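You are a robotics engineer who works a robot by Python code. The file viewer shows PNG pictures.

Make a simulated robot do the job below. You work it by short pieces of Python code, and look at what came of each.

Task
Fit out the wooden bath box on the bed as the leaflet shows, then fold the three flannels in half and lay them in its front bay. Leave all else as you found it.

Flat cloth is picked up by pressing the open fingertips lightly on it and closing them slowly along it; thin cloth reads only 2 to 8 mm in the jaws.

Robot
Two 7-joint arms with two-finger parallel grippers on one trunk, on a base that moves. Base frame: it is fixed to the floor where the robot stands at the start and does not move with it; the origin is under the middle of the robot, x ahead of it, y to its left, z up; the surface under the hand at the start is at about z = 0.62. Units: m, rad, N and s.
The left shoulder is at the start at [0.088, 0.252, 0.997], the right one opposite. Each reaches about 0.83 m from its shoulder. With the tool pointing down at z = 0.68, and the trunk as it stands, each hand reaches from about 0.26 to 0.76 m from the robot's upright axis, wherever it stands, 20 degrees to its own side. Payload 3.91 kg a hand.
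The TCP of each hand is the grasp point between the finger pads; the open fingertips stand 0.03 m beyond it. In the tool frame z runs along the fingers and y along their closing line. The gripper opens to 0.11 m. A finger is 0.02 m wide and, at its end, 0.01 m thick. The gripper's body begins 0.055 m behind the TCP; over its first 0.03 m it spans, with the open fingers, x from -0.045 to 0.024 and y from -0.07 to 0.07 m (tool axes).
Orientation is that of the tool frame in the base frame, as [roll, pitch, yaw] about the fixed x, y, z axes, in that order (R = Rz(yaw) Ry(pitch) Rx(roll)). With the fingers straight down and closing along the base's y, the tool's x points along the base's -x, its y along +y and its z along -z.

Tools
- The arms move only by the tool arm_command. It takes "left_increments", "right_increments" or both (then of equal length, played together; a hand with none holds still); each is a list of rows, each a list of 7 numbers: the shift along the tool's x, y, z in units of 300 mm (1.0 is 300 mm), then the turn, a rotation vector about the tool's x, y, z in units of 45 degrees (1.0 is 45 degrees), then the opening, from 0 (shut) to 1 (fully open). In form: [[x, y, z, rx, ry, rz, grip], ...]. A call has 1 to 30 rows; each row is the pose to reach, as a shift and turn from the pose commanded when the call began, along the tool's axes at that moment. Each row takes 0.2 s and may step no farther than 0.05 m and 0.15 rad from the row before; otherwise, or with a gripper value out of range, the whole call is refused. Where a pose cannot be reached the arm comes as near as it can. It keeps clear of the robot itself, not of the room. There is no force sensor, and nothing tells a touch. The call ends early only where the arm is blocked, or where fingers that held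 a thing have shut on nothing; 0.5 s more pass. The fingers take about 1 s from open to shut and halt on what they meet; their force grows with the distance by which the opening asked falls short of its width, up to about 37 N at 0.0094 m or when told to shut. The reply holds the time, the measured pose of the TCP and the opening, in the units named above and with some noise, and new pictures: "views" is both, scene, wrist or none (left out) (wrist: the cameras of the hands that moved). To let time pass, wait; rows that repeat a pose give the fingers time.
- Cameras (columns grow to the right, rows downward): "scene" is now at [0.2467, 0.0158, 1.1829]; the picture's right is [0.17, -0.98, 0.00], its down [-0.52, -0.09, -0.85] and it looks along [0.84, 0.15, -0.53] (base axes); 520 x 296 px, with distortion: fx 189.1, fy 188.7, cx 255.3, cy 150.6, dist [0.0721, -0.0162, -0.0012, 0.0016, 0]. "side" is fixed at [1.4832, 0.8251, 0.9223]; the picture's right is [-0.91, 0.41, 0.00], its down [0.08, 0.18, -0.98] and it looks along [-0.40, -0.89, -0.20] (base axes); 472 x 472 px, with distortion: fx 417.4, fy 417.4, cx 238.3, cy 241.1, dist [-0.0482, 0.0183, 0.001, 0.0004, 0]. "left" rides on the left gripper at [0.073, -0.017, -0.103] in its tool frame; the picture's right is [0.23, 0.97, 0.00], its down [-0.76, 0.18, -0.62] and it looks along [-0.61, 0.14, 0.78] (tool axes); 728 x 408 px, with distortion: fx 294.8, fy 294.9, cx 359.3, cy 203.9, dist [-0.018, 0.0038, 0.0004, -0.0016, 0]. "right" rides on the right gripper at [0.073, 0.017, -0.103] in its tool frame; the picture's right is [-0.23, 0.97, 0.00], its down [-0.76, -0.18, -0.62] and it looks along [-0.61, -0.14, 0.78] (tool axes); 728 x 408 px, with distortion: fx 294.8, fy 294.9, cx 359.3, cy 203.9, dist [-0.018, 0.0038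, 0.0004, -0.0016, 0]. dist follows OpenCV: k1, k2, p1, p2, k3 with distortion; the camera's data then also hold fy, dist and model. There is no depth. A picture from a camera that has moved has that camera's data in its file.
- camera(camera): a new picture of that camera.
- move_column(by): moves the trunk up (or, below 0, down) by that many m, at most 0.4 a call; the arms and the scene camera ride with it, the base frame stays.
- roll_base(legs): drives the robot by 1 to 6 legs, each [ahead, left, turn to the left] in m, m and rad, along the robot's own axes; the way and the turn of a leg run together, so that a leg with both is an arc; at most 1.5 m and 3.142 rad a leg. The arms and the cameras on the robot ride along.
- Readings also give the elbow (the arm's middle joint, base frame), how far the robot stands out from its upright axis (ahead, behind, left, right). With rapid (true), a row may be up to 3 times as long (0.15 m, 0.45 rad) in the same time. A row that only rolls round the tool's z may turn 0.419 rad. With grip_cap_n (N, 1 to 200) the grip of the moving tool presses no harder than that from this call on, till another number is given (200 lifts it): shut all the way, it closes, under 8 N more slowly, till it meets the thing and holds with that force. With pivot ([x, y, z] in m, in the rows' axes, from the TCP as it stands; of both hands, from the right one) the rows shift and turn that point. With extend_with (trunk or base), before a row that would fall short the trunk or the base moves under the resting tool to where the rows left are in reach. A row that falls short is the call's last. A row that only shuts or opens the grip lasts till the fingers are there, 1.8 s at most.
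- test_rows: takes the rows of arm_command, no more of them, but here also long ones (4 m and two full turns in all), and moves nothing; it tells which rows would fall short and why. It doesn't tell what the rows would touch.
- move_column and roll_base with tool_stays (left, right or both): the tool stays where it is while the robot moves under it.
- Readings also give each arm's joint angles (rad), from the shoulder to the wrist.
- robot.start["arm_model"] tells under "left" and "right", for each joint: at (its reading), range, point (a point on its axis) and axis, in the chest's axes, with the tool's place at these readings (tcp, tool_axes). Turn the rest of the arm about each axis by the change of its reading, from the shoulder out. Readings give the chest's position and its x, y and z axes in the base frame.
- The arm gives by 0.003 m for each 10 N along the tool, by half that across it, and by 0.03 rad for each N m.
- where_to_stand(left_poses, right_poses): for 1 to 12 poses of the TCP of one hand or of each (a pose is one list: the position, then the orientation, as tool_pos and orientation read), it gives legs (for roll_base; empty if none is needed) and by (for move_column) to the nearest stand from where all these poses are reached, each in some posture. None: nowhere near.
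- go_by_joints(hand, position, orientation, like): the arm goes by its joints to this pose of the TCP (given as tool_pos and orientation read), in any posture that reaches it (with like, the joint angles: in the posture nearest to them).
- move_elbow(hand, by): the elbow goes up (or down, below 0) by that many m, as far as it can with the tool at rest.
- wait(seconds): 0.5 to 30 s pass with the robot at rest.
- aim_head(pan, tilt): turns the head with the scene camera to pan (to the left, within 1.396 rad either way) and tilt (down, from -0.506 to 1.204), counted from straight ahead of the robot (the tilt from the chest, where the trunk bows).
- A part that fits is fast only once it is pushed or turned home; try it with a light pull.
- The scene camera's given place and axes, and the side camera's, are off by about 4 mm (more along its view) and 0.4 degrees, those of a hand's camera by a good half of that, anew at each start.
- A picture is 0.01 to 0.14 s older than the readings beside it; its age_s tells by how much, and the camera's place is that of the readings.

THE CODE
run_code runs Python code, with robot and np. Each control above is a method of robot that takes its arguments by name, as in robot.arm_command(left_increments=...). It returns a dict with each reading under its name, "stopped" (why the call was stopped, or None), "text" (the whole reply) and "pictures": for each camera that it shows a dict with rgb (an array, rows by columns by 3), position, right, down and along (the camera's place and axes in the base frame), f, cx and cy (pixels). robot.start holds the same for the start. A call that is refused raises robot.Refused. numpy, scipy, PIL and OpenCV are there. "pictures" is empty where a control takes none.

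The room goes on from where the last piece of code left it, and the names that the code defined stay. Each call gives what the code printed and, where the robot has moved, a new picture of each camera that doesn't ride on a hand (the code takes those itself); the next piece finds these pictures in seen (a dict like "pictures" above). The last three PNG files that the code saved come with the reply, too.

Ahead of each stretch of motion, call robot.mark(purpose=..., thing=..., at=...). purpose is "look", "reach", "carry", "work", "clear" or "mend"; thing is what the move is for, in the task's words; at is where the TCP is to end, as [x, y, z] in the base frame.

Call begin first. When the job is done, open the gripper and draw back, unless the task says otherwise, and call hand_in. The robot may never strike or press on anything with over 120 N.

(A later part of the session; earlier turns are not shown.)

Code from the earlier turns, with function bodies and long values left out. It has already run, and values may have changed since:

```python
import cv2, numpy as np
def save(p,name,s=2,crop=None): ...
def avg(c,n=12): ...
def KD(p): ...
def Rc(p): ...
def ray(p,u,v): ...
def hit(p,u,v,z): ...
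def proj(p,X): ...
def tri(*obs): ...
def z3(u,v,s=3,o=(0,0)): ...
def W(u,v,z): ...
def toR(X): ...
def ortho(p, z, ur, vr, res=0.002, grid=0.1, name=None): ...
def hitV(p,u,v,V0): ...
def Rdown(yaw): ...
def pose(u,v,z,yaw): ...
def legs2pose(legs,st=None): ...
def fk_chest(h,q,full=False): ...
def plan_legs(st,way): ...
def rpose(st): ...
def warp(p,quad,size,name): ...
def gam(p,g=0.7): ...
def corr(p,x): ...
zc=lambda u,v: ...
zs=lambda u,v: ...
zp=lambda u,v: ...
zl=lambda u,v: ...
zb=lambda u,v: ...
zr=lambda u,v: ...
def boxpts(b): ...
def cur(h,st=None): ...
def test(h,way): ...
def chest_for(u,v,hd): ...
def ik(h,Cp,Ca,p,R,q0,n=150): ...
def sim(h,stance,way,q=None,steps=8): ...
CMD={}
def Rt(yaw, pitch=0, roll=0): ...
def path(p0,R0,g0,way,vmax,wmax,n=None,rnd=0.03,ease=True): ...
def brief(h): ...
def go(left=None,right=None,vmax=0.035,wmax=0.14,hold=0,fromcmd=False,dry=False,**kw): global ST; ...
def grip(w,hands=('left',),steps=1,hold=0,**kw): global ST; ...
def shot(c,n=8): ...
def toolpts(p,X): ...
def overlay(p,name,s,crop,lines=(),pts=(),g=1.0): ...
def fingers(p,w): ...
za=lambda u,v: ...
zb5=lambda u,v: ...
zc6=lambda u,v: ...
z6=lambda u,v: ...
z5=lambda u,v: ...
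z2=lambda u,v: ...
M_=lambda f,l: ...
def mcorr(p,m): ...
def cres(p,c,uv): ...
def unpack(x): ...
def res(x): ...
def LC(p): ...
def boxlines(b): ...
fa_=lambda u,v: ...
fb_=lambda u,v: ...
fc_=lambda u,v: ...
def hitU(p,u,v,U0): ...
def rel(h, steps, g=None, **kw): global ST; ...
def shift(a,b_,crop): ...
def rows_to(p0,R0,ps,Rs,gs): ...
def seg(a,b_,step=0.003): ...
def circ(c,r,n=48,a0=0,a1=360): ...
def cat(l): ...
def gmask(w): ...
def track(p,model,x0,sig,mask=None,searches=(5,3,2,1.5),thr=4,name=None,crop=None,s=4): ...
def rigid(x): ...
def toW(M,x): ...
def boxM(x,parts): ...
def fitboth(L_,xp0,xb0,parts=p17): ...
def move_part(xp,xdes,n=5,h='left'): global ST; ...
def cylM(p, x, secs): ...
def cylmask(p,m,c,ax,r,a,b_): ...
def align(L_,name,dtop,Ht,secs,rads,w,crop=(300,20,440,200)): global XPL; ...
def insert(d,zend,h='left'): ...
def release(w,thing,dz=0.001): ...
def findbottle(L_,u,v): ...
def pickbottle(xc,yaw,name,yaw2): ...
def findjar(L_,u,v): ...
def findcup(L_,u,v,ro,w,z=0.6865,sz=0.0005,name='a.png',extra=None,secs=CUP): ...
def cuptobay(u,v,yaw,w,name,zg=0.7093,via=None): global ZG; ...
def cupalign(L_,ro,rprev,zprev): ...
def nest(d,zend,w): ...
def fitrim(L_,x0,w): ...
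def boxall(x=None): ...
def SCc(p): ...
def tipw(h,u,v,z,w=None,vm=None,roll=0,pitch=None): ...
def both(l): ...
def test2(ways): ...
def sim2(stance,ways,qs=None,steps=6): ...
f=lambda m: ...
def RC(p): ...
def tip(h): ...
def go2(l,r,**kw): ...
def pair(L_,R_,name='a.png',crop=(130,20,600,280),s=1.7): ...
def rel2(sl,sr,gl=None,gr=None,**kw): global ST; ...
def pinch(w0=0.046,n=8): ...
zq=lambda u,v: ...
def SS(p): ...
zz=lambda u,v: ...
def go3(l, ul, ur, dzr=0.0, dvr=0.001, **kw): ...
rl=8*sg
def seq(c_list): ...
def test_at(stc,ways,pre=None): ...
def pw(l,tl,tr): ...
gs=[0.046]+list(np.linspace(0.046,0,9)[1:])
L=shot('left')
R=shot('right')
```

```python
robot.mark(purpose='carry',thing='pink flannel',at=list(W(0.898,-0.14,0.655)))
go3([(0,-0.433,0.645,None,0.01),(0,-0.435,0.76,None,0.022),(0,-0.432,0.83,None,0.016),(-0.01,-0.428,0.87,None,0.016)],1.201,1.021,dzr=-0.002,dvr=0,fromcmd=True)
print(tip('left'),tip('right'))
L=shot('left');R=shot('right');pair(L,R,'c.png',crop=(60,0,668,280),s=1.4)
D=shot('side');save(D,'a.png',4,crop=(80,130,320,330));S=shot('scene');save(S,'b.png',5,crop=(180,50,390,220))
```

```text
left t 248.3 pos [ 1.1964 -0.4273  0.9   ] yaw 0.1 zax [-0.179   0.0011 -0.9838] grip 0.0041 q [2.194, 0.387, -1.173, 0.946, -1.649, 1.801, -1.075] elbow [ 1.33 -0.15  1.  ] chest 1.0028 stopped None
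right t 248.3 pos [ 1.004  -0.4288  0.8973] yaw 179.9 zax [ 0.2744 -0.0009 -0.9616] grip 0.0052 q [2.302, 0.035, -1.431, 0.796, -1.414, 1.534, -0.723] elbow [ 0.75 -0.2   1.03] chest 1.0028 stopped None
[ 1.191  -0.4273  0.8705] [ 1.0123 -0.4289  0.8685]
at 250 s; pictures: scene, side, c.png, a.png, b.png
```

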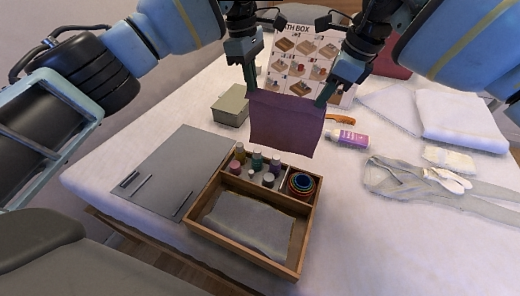

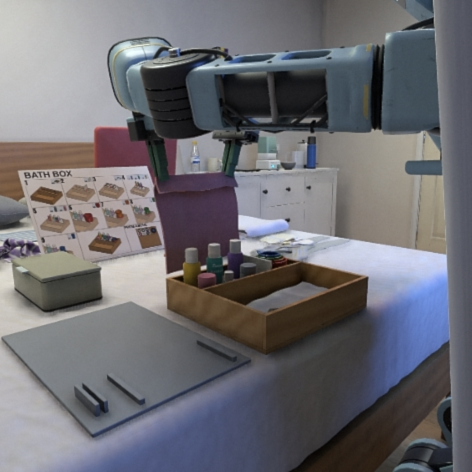

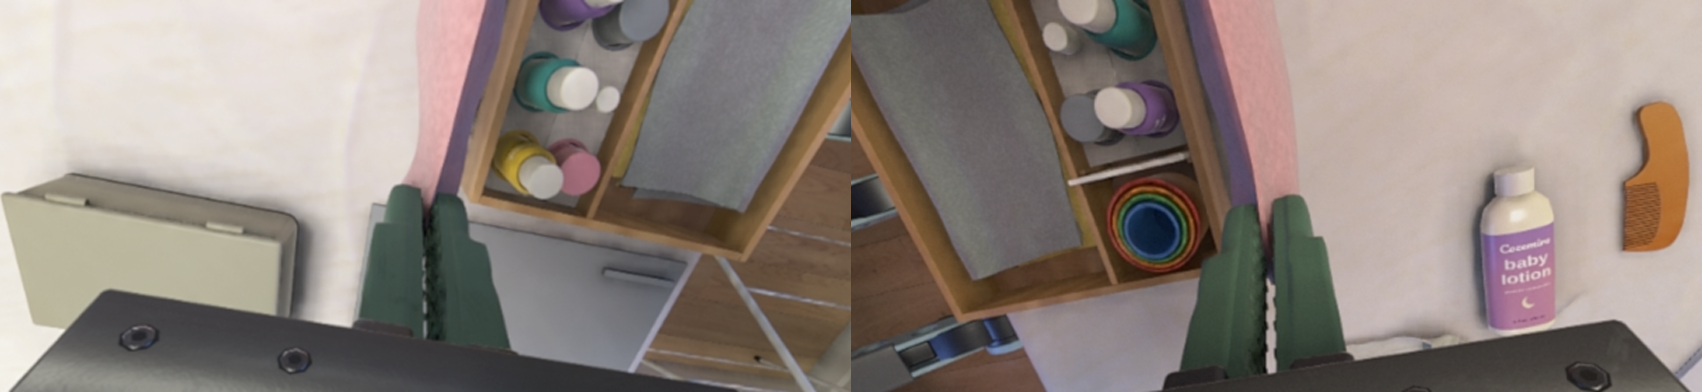

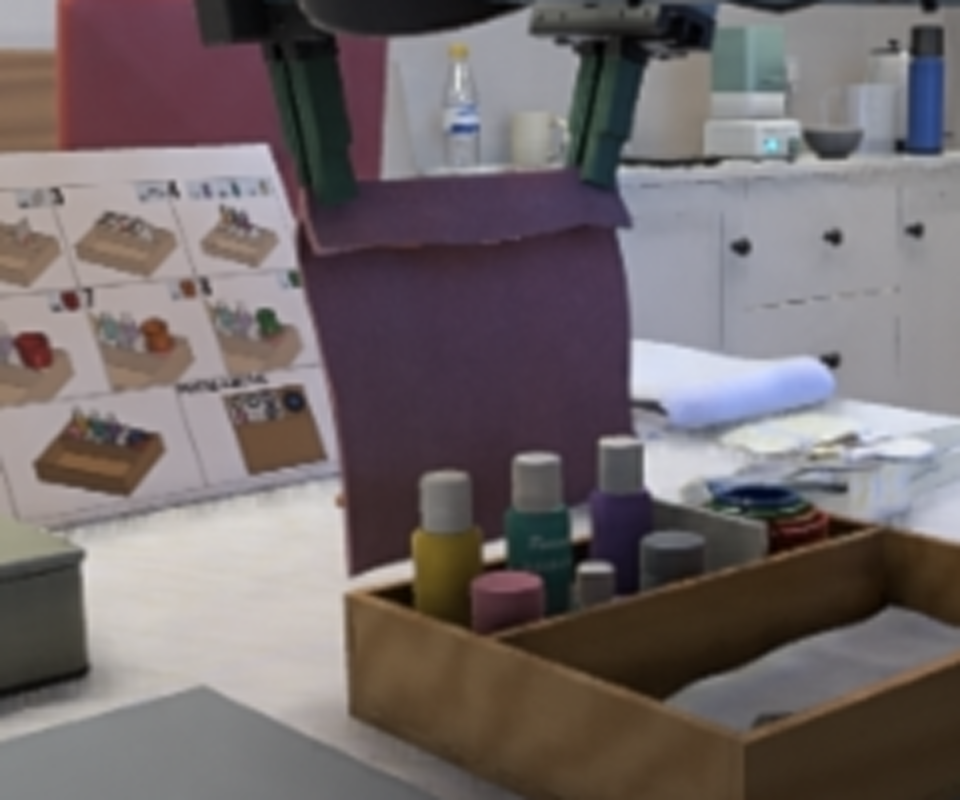

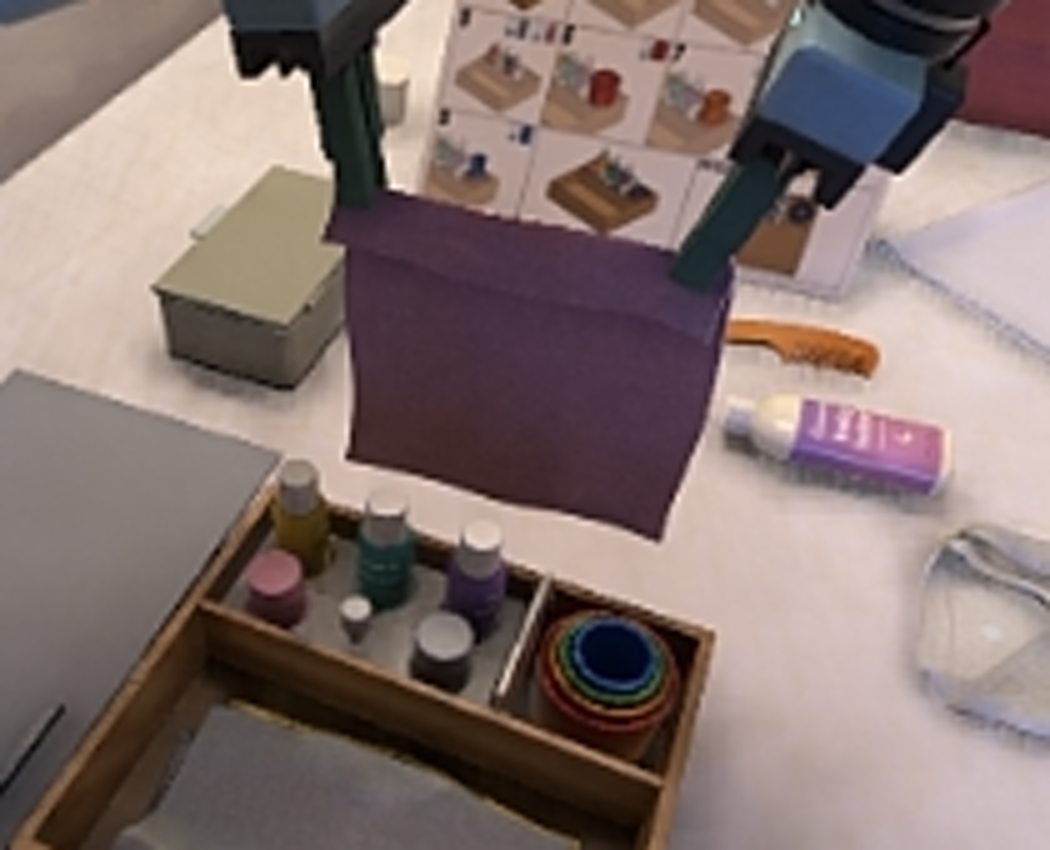

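```python
X,e=tri((SS(D),*z3(350,578,4,(80,130))),(SCc(S),*z3(348,457,5,(180,50))));print('bottom L',toR(X),e)
X,e=tri((SS(D),*z3(320,254,4,(80,130))),(SCc(S),*z3(325,240,5,(180,50))));print('flap L',toR(X),e)
print('bottom R',hitV(SCc(S),*z3(660,540,5,(180,50)),-0.42))
for v0 in(-0.345,-0.355,-0.365):
    pk=[(1.03,0.09,-0.42,0.90),(0.93,0.09,-0.395,0.915),(0.85,0.09,-0.36,0.905),(0.803,0.09,v0+0.005,0.86),(0.803,0.09,v0,0.825),(0.803,0.09,-0.32,0.78),(0.803,0.09,-0.25,0.72),(0.803,0.09,-0.168,0.66),(0.803,0.09,-0.18,0.62),(0.803,0.09,-0.15,0.62)]
    print(v0,end=' ');test2(pw(pk,10,16))
```

```text
bottom L [ 1.1997 -0.4154  0.6749] [0.0014, 0.0014]
flap L [ 1.2101 -0.4138  0.8468] [0.0014, 0.0014]
bottom R [ 0.9844 -0.42    0.6883]
-0.345 every row is in reach
-0.355 every row is in reach
-0.365 every row is in reach
at 251 s; pictures: scene, side
```

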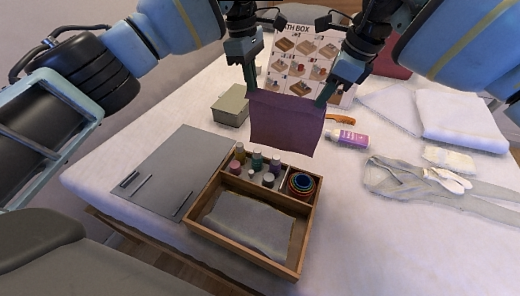

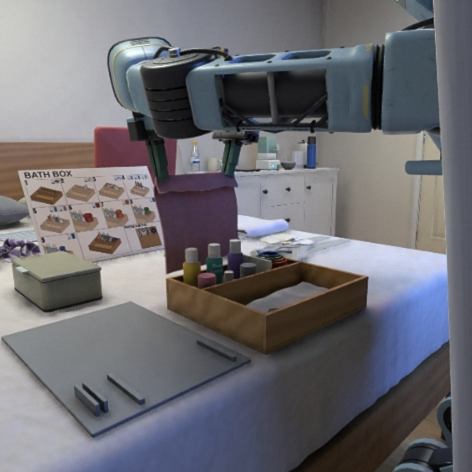

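```python
def pg(l,**kw):go2([(c+0.09,v,z,w,vm,r) for c,v,z,w,vm,r in l],[(c-0.09,v,z-0.002,w,vm,r) for c,v,z,w,vm,r in l],**kw)
pg([(1.04,-0.425,0.895,None,0.022,0),(0.93,-0.402,0.915,None,0.028,0),(0.85,-0.372,0.908,None,0.024,0),(0.808,-0.362,0.875,None,0.018,0),(0.803,-0.362,0.835,None,0.014,0)],fromcmd=True)
pg([(0.803,-0.352,0.812,None,0.012,0),(0.803,-0.32,0.783,None,0.016,0),(0.803,-0.25,0.722,None,0.02,rl*0.5),(0.803,-0.19,0.674,None,0.018,rl),(0.803,-0.166,0.657,None,0.012,rl*1.2)],fromcmd=True)
print(tip('left'),tip('right'))
L=shot('left');R=shot('right');pair(L,R,'c.png',crop=(0,0,728,408),s=1.2)
D=shot('side');save(D,'a.png',6,crop=(290,180,450,300));S=shot('scene');save(S,'b.png',4,crop=(290,120,520,296))
```

```text
left t 254.7 pos [ 0.8985 -0.3618  0.8648] yaw 0.1 zax [-0.1751  0.0033 -0.9845] grip 0.0041 q [2.164, -0.12, -1.26, 0.955, -1.688, 1.658, -0.578] elbow [ 1.16 -0.17  0.99] chest 1.0029 stopped None
right t 254.7 pos [ 0.7058 -0.3621  0.8621] yaw 179.9 zax [ 0.2754  0.0013 -0.9613] grip 0.0052 q [2.204, 0.922, -1.412, 1.573, -1.36, 1.546, -0.834] elbow [ 0.48 -0.11  1.  ] chest 1.0029 stopped None
left t 258.6 pos [ 0.8987 -0.1709  0.6866] yaw 1.8 zax [-0.1757  0.1566 -0.9719] grip 0.004 q [1.766, 0.101, -1.468, 1.681, -1.822, 1.506, -0.086] elbow [ 1.23 -0.14  0.85] chest 1.0039 stopped None
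right t 258.6 pos [ 0.706  -0.1709  0.6836] yaw 177.5 zax [ 0.2765  0.159  -0.9478] grip 0.0051 q [1.829, 1.232, -1.576, 2.157, -1.574, 1.197, -0.609] elbow [ 0.41 -0.02  0.94] chest 1.0039 stopped None
[ 0.8934 -0.1662  0.6574] [ 0.7143 -0.1661  0.6552]
at 259 s; pictures: scene, side, c.png, a.png, b.png
```

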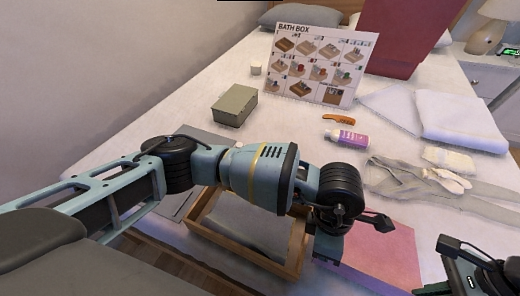

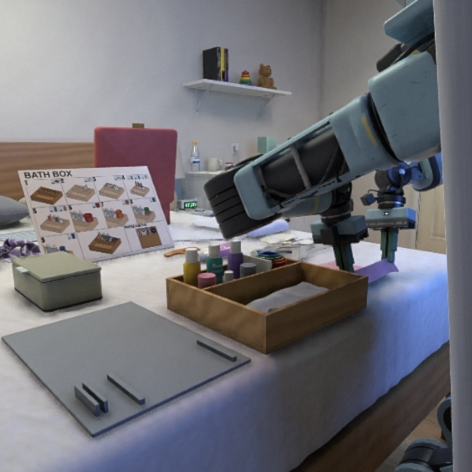

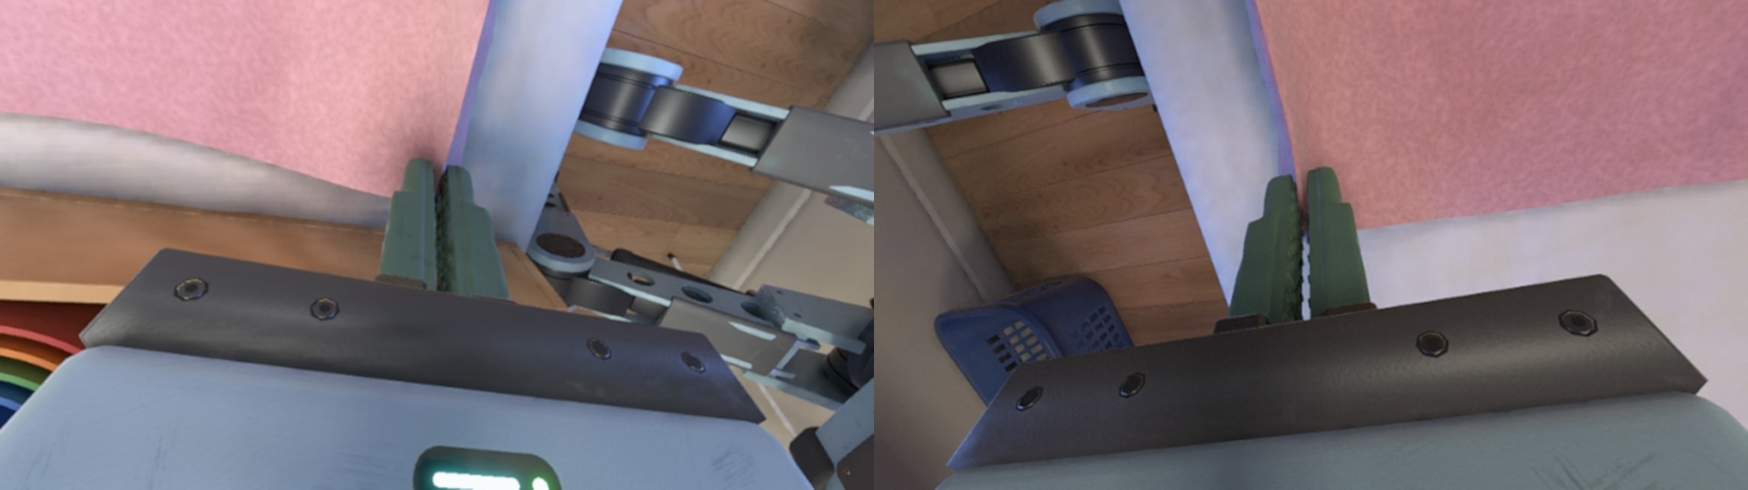

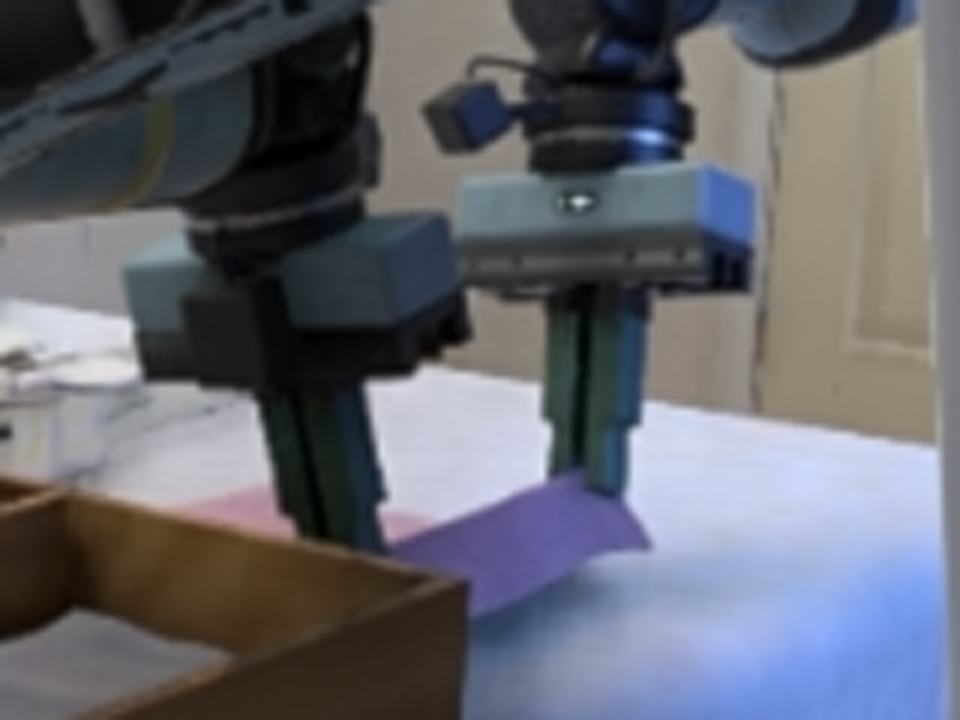

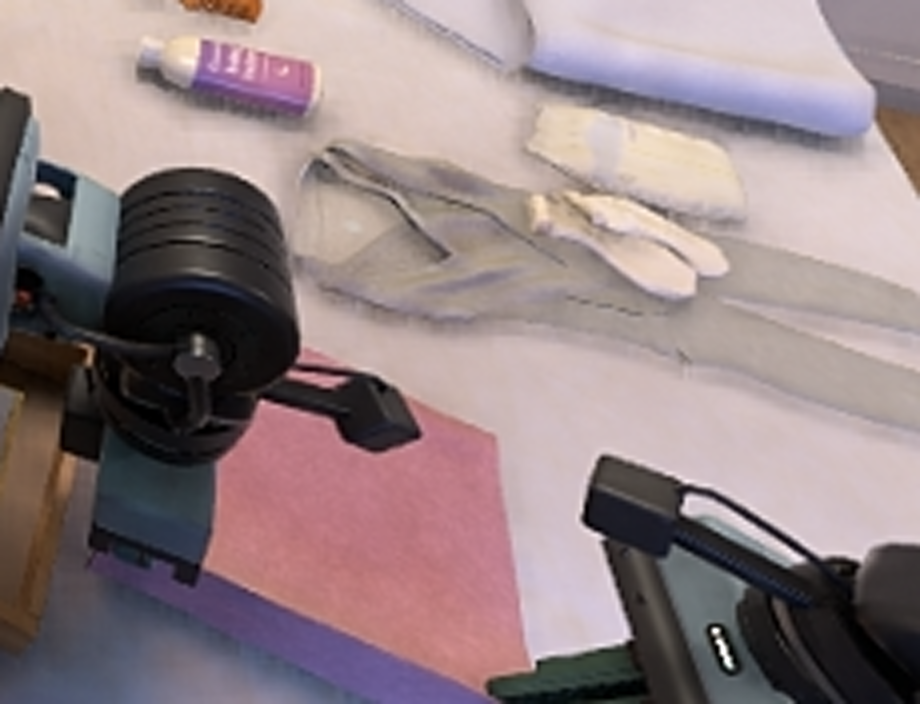

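```python
pg([(0.803,-0.168,0.643,None,0.008,rl*0.9),(0.803,-0.174,0.631,None,0.007,rl*0.4),(0.803,-0.178,0.6237,None,0.005,0)],fromcmd=True,wmax=0.06)
for h in('left','right'):print(h,tip(h),'lag',toR(cur(h)[0]-CMD[h][0]))
robot.mark(purpose='work',thing='pink flannel',at=list(W(0.898,-0.15,0.654)))
pg([(0.803,-0.150,0.6237,0.046,0.005,0)],fromcmd=True)
L=shot('left');R=shot('right');pair(L,R,'c.png',crop=(0,0,728,408),s=1.2)
D=shot('side');save(D,'a.png',6,crop=(290,180,450,300));S=shot('scene');save(S,'b.png',4,crop=(290,120,520,296))
```

```text
left t 260.2 pos [ 0.8984 -0.1787  0.6578] yaw -0.1 zax [-0.181  -0.0033 -0.9835] grip 0.0043 q [1.745, 0.112, -1.546, 1.717, -2.018, 1.428, -0.049] elbow [ 1.24 -0.14  0.85] chest 1.0045 stopped None
right t 260.2 pos [ 0.7076 -0.1777  0.6539] yaw -179.9 zax [ 0.286  -0.003  -0.9582] grip 0.0051 q [1.787, 1.246, -1.648, 2.19, -1.806, 1.023, -0.559] elbow [ 0.41 -0.02  0.94] chest 1.0045 stopped None
left [ 0.8929 -0.1788  0.6283] lag [ 0.0002 -0.0007  0.0046]
right [ 0.7161 -0.1778  0.6252] lag [0.0028 0.0003 0.0034]
left t 262.1 pos [ 0.8985 -0.1512  0.6545] yaw 0.1 zax [-0.18   -0.0021 -0.9837] grip 0.046 q [1.724, 0.122, -1.569, 1.805, -2.054, 1.443, 0.033] elbow [ 1.24 -0.13  0.84] chest 1.0042 stopped None
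right t 262.1 pos [ 0.7059 -0.1524  0.6529] yaw -179.7 zax [ 0.2802 -0.0089 -0.9599] grip 0.0439 q [1.754, 1.295, -1.655, 2.276, -1.876, 1.012, -0.508] elbow [ 0.4  -0.    0.94] chest 1.0042 stopped None
at 262 s; pictures: scene, side, c.png, a.png, b.png
```

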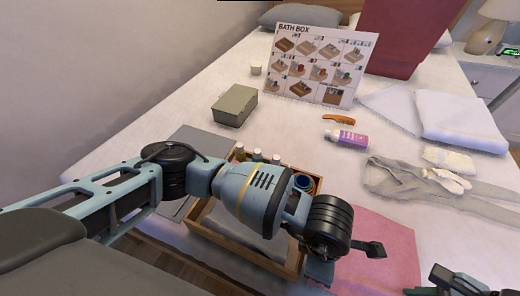

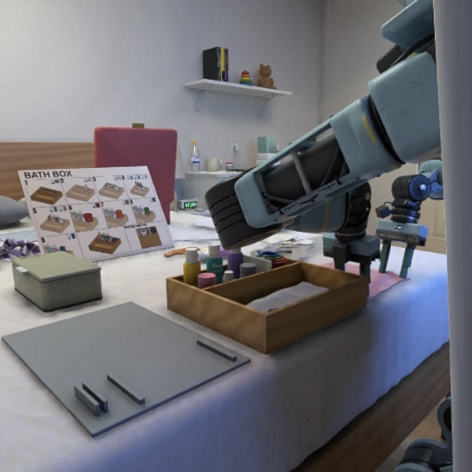

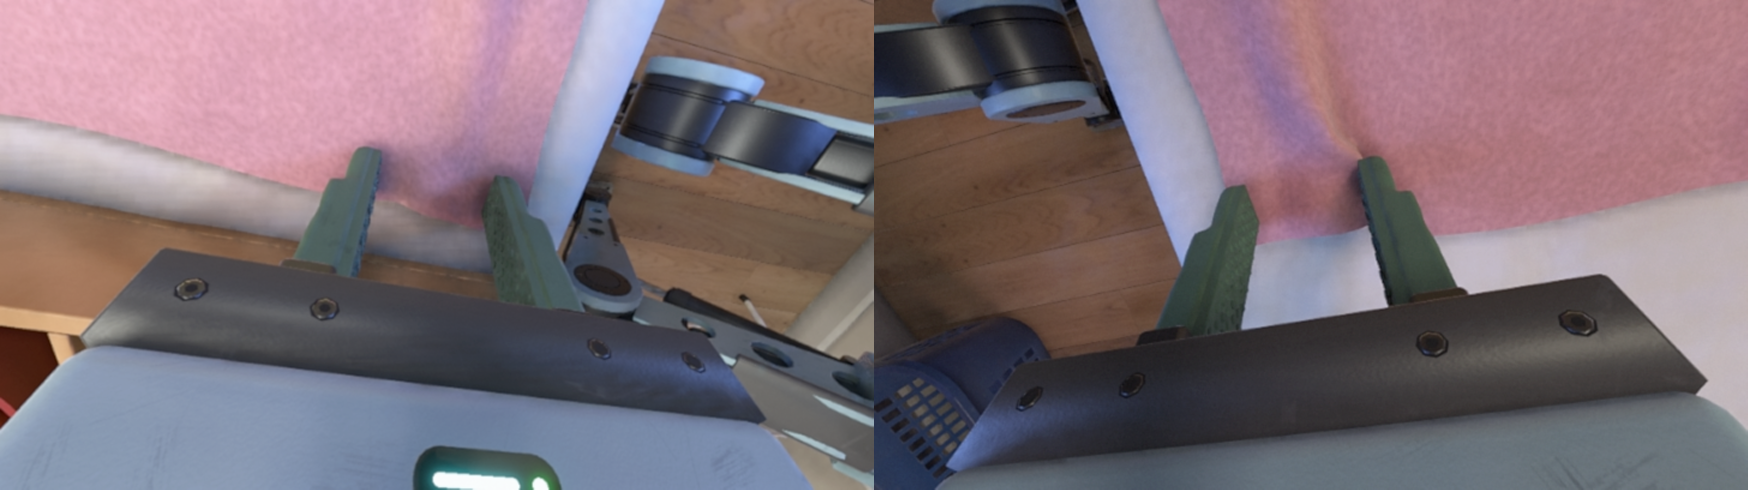

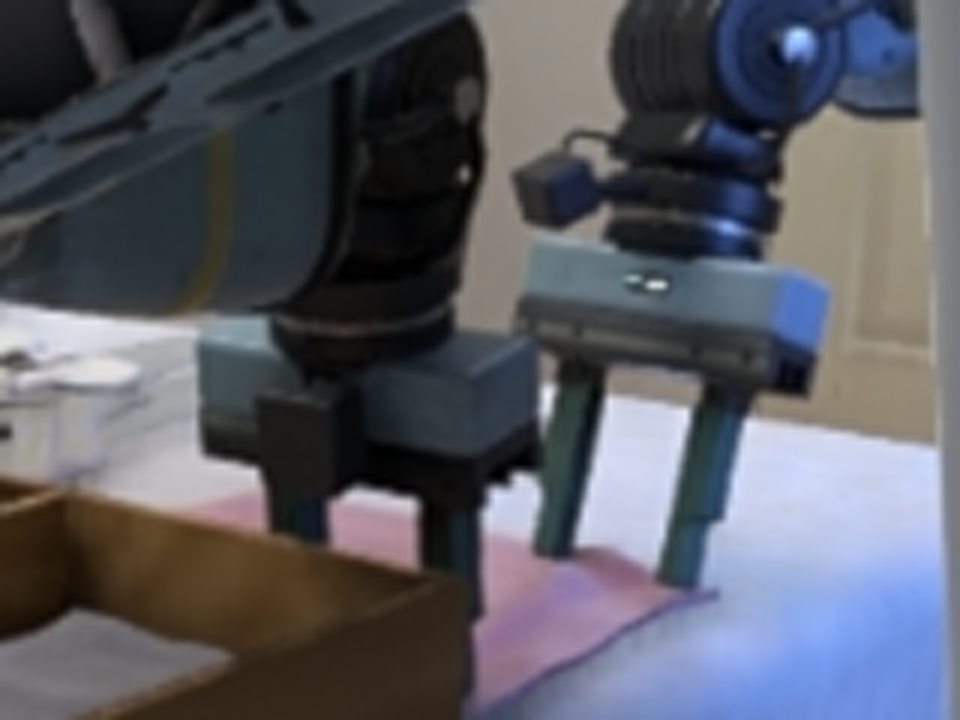

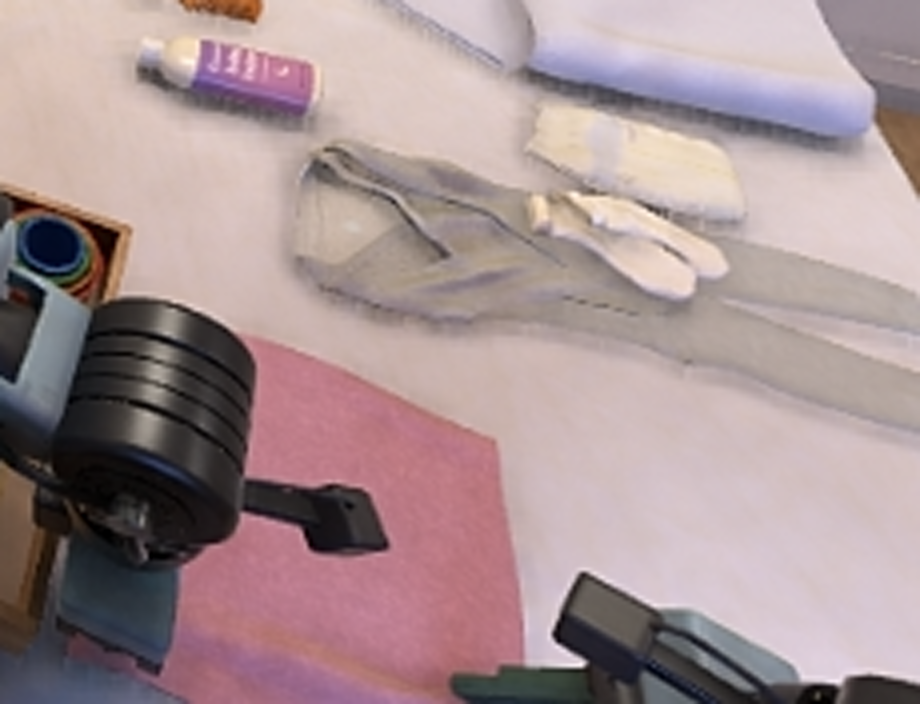

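```python
TR=13
robot.mark(purpose='reach',thing='pink flannel',at=list(W(0.896,-0.228,0.654)))
pg([(0.803,-0.151,0.642,0.047,0.008,0),(0.803,-0.175,0.665,None,0.02,0),(0.803,-0.228,0.668,0.046,0.02,0)],fromcmd=True)
print(tip('left'),tip('right'))
L=shot('left');R=shot('right');save(gam(L,0.85),'a.png',2);save(gam(R,0.85),'b.png',2)
```

```text
left t 264.2 pos [ 0.8987 -0.2275  0.6979] yaw 0.0 zax [-0.179  -0.0005 -0.9838] grip 0.046 q [1.827, 0.089, -1.464, 1.599, -1.915, 1.471, -0.164] elbow [ 1.23 -0.15  0.87] chest 1.0032 stopped None
right t 264.2 pos [ 0.7071 -0.2284  0.6952] yaw 179.8 zax [ 0.2231 -0.0023 -0.9748] grip 0.0469 q [1.909, 1.164, -1.585, 2.089, -1.691, 1.192, -0.583] elbow [ 0.42 -0.05  0.95] chest 1.0032 stopped None
[ 0.8933 -0.2275  0.6684] [ 0.7138 -0.2285  0.666 ]
at 264 s; pictures: scene, side, a.png, b.png
```

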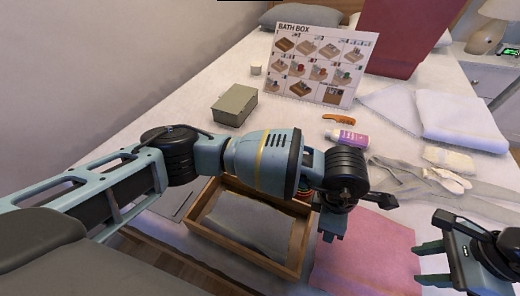

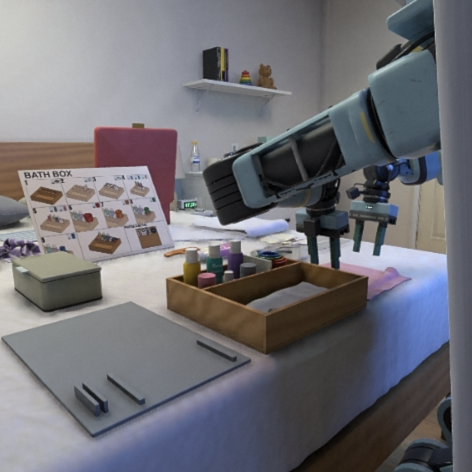

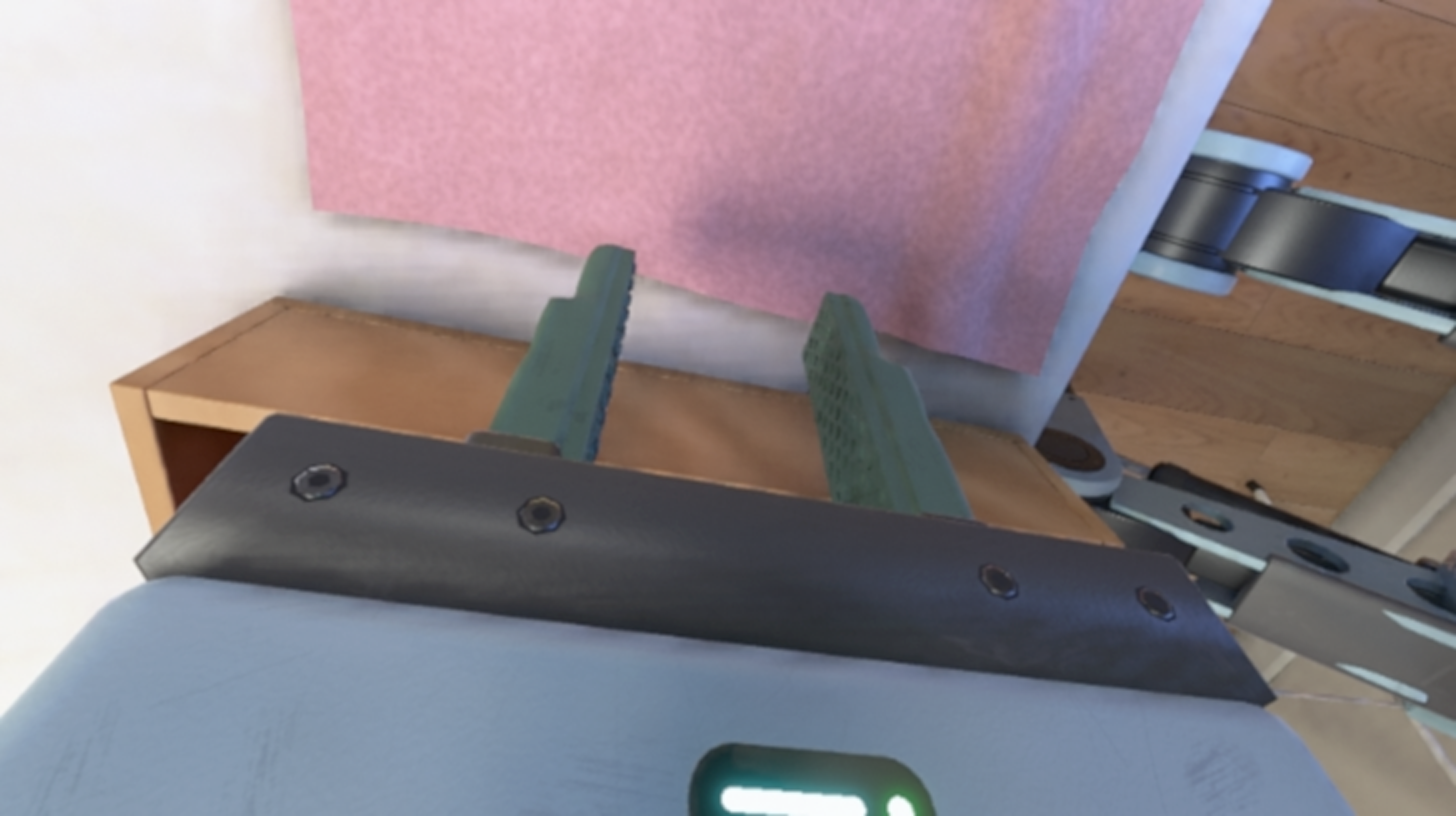

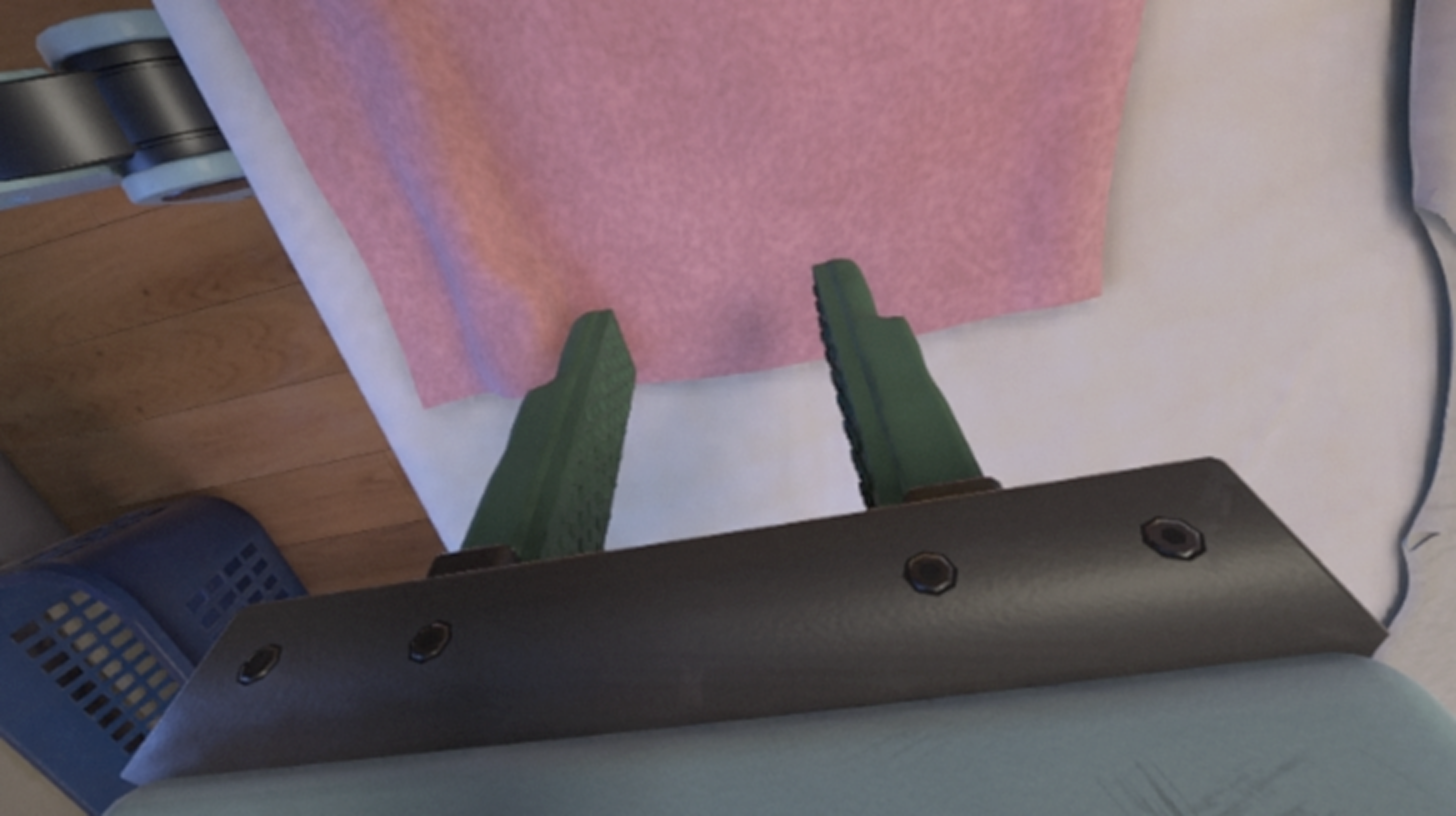

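```python
a=toR(hit(LC(L),*z2(313,209),0.6225));b=toR(hit(LC(L),*z2(1039,375),0.6225));m=toR(hit(LC(L),*z2(700,294),0.6225))
print('L',a,b,(a+b)/2,np.linalg.norm(a-b),m)
a=toR(hit(RC(R),*z2(1101,295),0.6225));b=toR(hit(RC(R),*z2(424,408),0.6225));m=toR(hit(RC(R),*z2(730,375),0.6225))
print('R',a,b,(a+b)/2,np.linalg.norm(a-b),m)
# the way back into the bay with the fold at the back
bay=[(0.803,0.09,-0.22,0.84),(1.084,0.09,-0.16,0.84),(1.084,0.09,-0.135,0.80),(1.084,0.09,-0.18,0.75),(1.084,0.09,-0.237,0.665)]
test2(pw(bay,10,13))
```

```text
L [ 0.9037 -0.3498  0.6225] [ 0.9083 -0.1027  0.6225] [ 0.906  -0.2263  0.6225] 0.24708954939572325 [ 0.9051 -0.2302  0.6225]
R [ 0.6844 -0.3405  0.6225] [ 0.693  -0.1145  0.6225] [ 0.6887 -0.2275  0.6225] 0.22624319731460507 [ 0.6824 -0.223   0.6225]
every row is in reach
at 264 s; pictures: scene, side
```

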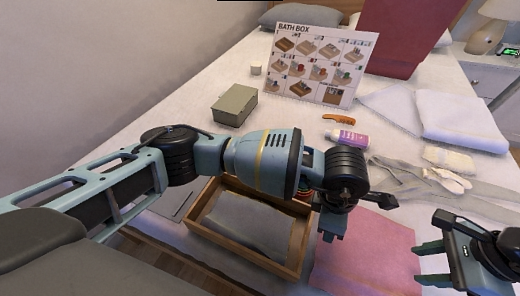

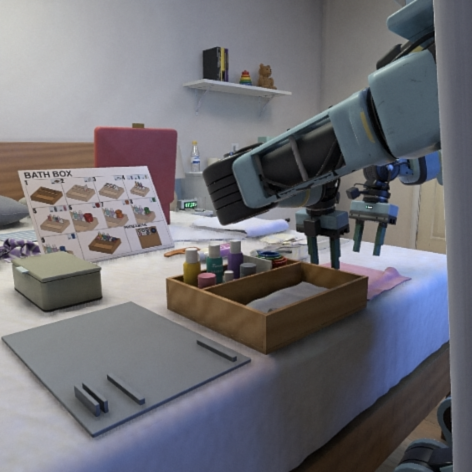

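```python
go2([(0.886,-0.218,0.636,0.046,0.02),(0.886,-0.218,0.6230,None,0.006)],[(0.704,-0.212,0.636,0.046,0.02),(0.704,-0.212,0.6205,None,0.006)],fromcmd=True)
for h in('left','right'):print(h,tip(h),'lag',toR(cur(h)[0]-CMD[h][0]))
L=shot('left');R=shot('right');pair(L,R,'c.png',crop=(60,0,668,280),s=1.4)
```

```text
left t 266.0 pos [ 0.8918 -0.2183  0.6543] yaw 0.0 zax [-0.179  -0.0017 -0.9838] grip 0.046 q [1.763, 0.07, -1.52, 1.559, -1.983, 1.405, -0.168] elbow [ 1.22 -0.14  0.85] chest 1.0032 stopped None
right t 266.0 pos [ 0.6985 -0.212   0.6511] yaw 179.8 zax [ 0.2231 -0.0023 -0.9748] grip 0.0456 q [1.81, 1.18, -1.621, 2.082, -1.785, 1.098, -0.592] elbow [ 0.42 -0.04  0.93] chest 1.0032 stopped None
left [ 0.8864 -0.2183  0.6248] lag [ 0.0006 -0.0003  0.0018]
right [ 0.7052 -0.212   0.6219] lag [0.0013 0.     0.0014]
at 266 s; pictures: scene, side, c.png
```

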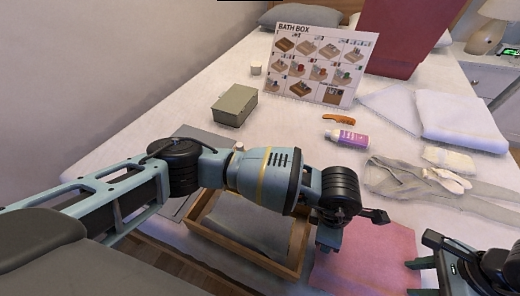

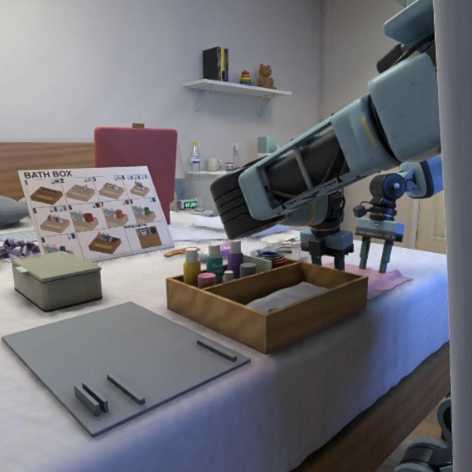

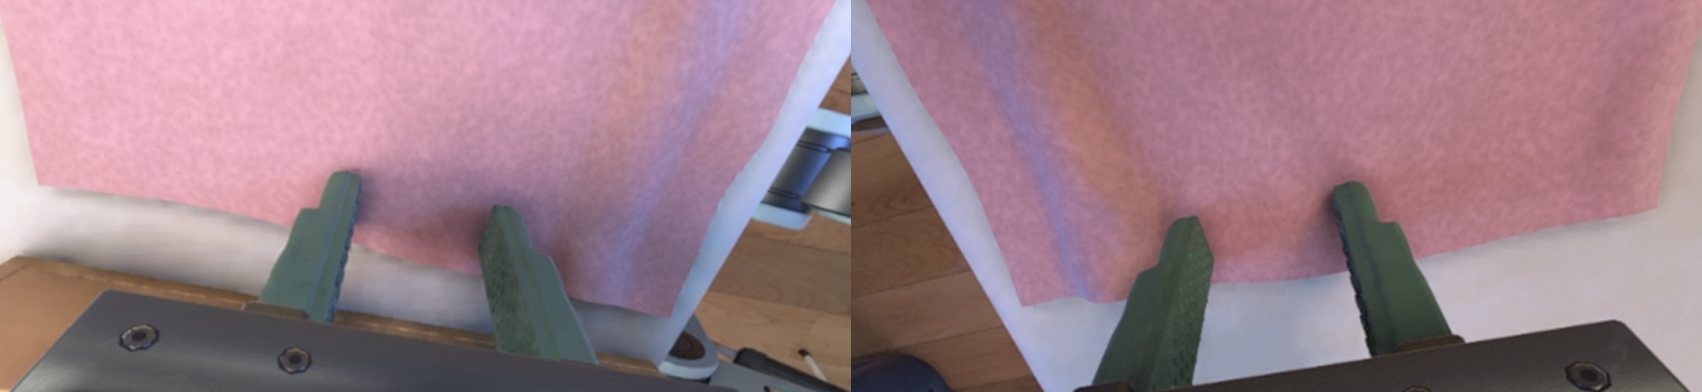

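```python
robot.mark(purpose='work',thing='pink flannel',at=list(W(0.892,-0.218,0.654)))
pinch()
L=shot('left');R=shot('right');pair(L,R,'c.png',crop=(60,0,668,280),s=1.4)
```

```text
left tip [ 0.8858 -0.218   0.6254] lag [-0.0002  0.0001  0.0024] w 0.005
right tip [ 0.706  -0.2132  0.6231] lag [ 0.0019 -0.001   0.0026] w 0.0049
t 270.3 None
at 270 s; pictures: scene, side, c.png
```

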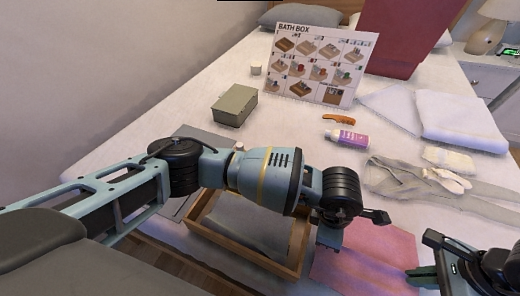

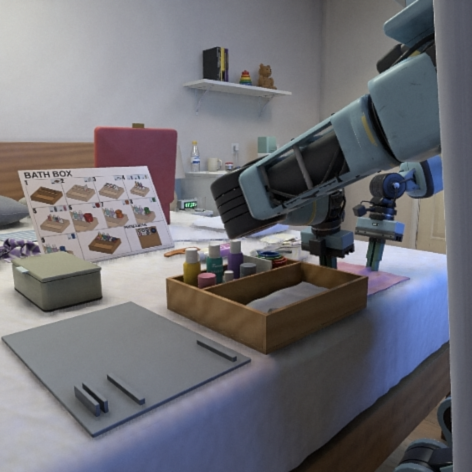

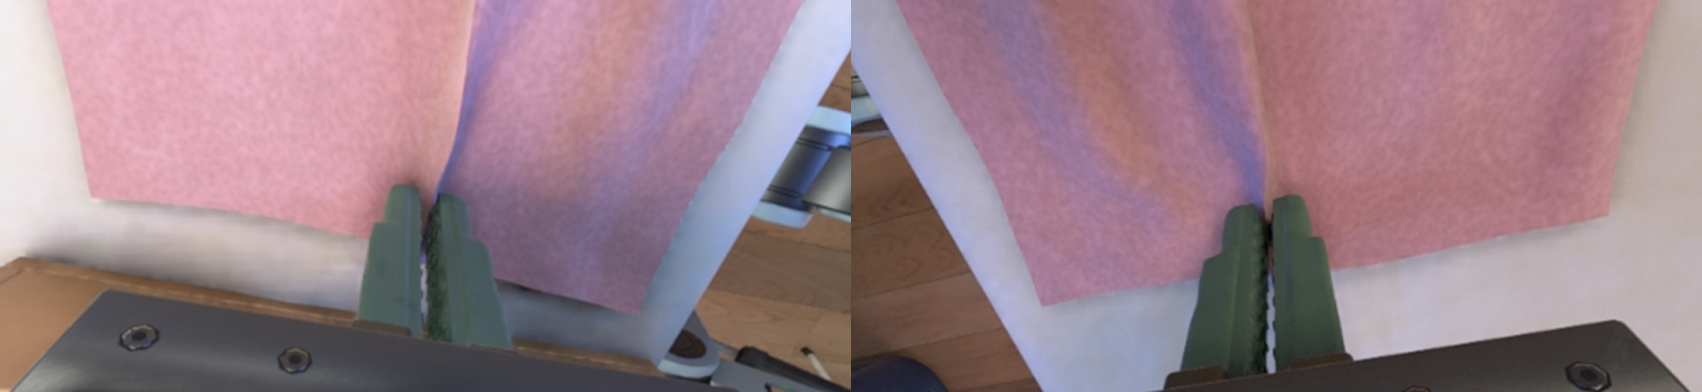

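```python
o=(60,0)
print('L',toR(hit(LC(L),*z3(91,196,1.4,o),0.6225)),toR(hit(LC(L),*z3(638,315,1.4,o),0.6225)))
print('R',toR(hit(RC(R),*z3(1608-851,215,1.4,o),0.6225)),toR(hit(RC(R),*z3(1042-851,306,1.4,o),0.6225)))
robot.mark(purpose='work',thing='pink flannel',at=list(W(0.892,-0.21,0.85)))
go2([(0.886,-0.218,0.645,None,0.01),(0.886,-0.217,0.75,None,0.022),(0.888,-0.208,0.82,None,0.025)],[(0.704,-0.212,0.643,None,0.01),(0.704,-0.214,0.748,None,0.022),(0.706,-0.208,0.818,None,0.025)],fromcmd=True)
print(tip('left'),tip('right'))
L=shot('left');R=shot('right');pair(L,R,'c.png',crop=(60,0,668,280),s=1.4)
D=shot('side');save(D,'a.png',6,crop=(280,140,440,290));S=shot('scene');save(S,'b.png',4,crop=(290,120,520,296))
```

```text
L [ 0.9042 -0.3333  0.6225] [ 0.9112 -0.1156  0.6225]
R [ 0.6853 -0.3258  0.6225] [ 0.6935 -0.1173  0.6225]
left t 273.0 pos [ 0.8932 -0.2074  0.8495] yaw 0.0 zax [-0.1721 -0.0007 -0.9851] grip 0.0044 q [2.044, 0.045, -1.271, 1.702, -1.691, 1.705, -0.028] elbow [ 1.22 -0.17  0.95] chest 1.0029 stopped None
right t 273.0 pos [ 0.7004 -0.2084  0.8478] yaw 180.0 zax [ 0.228  -0.0004 -0.9737] grip 0.0047 q [2.149, 1.25, -1.368, 2.213, -1.375, 1.503, -0.532] elbow [ 0.41 -0.03  0.99] chest 1.0029 stopped None
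[ 0.8881 -0.2074  0.8199] [ 0.7072 -0.2084  0.8186]
at 274 s; pictures: scene, side, c.png, a.png, b.png
```

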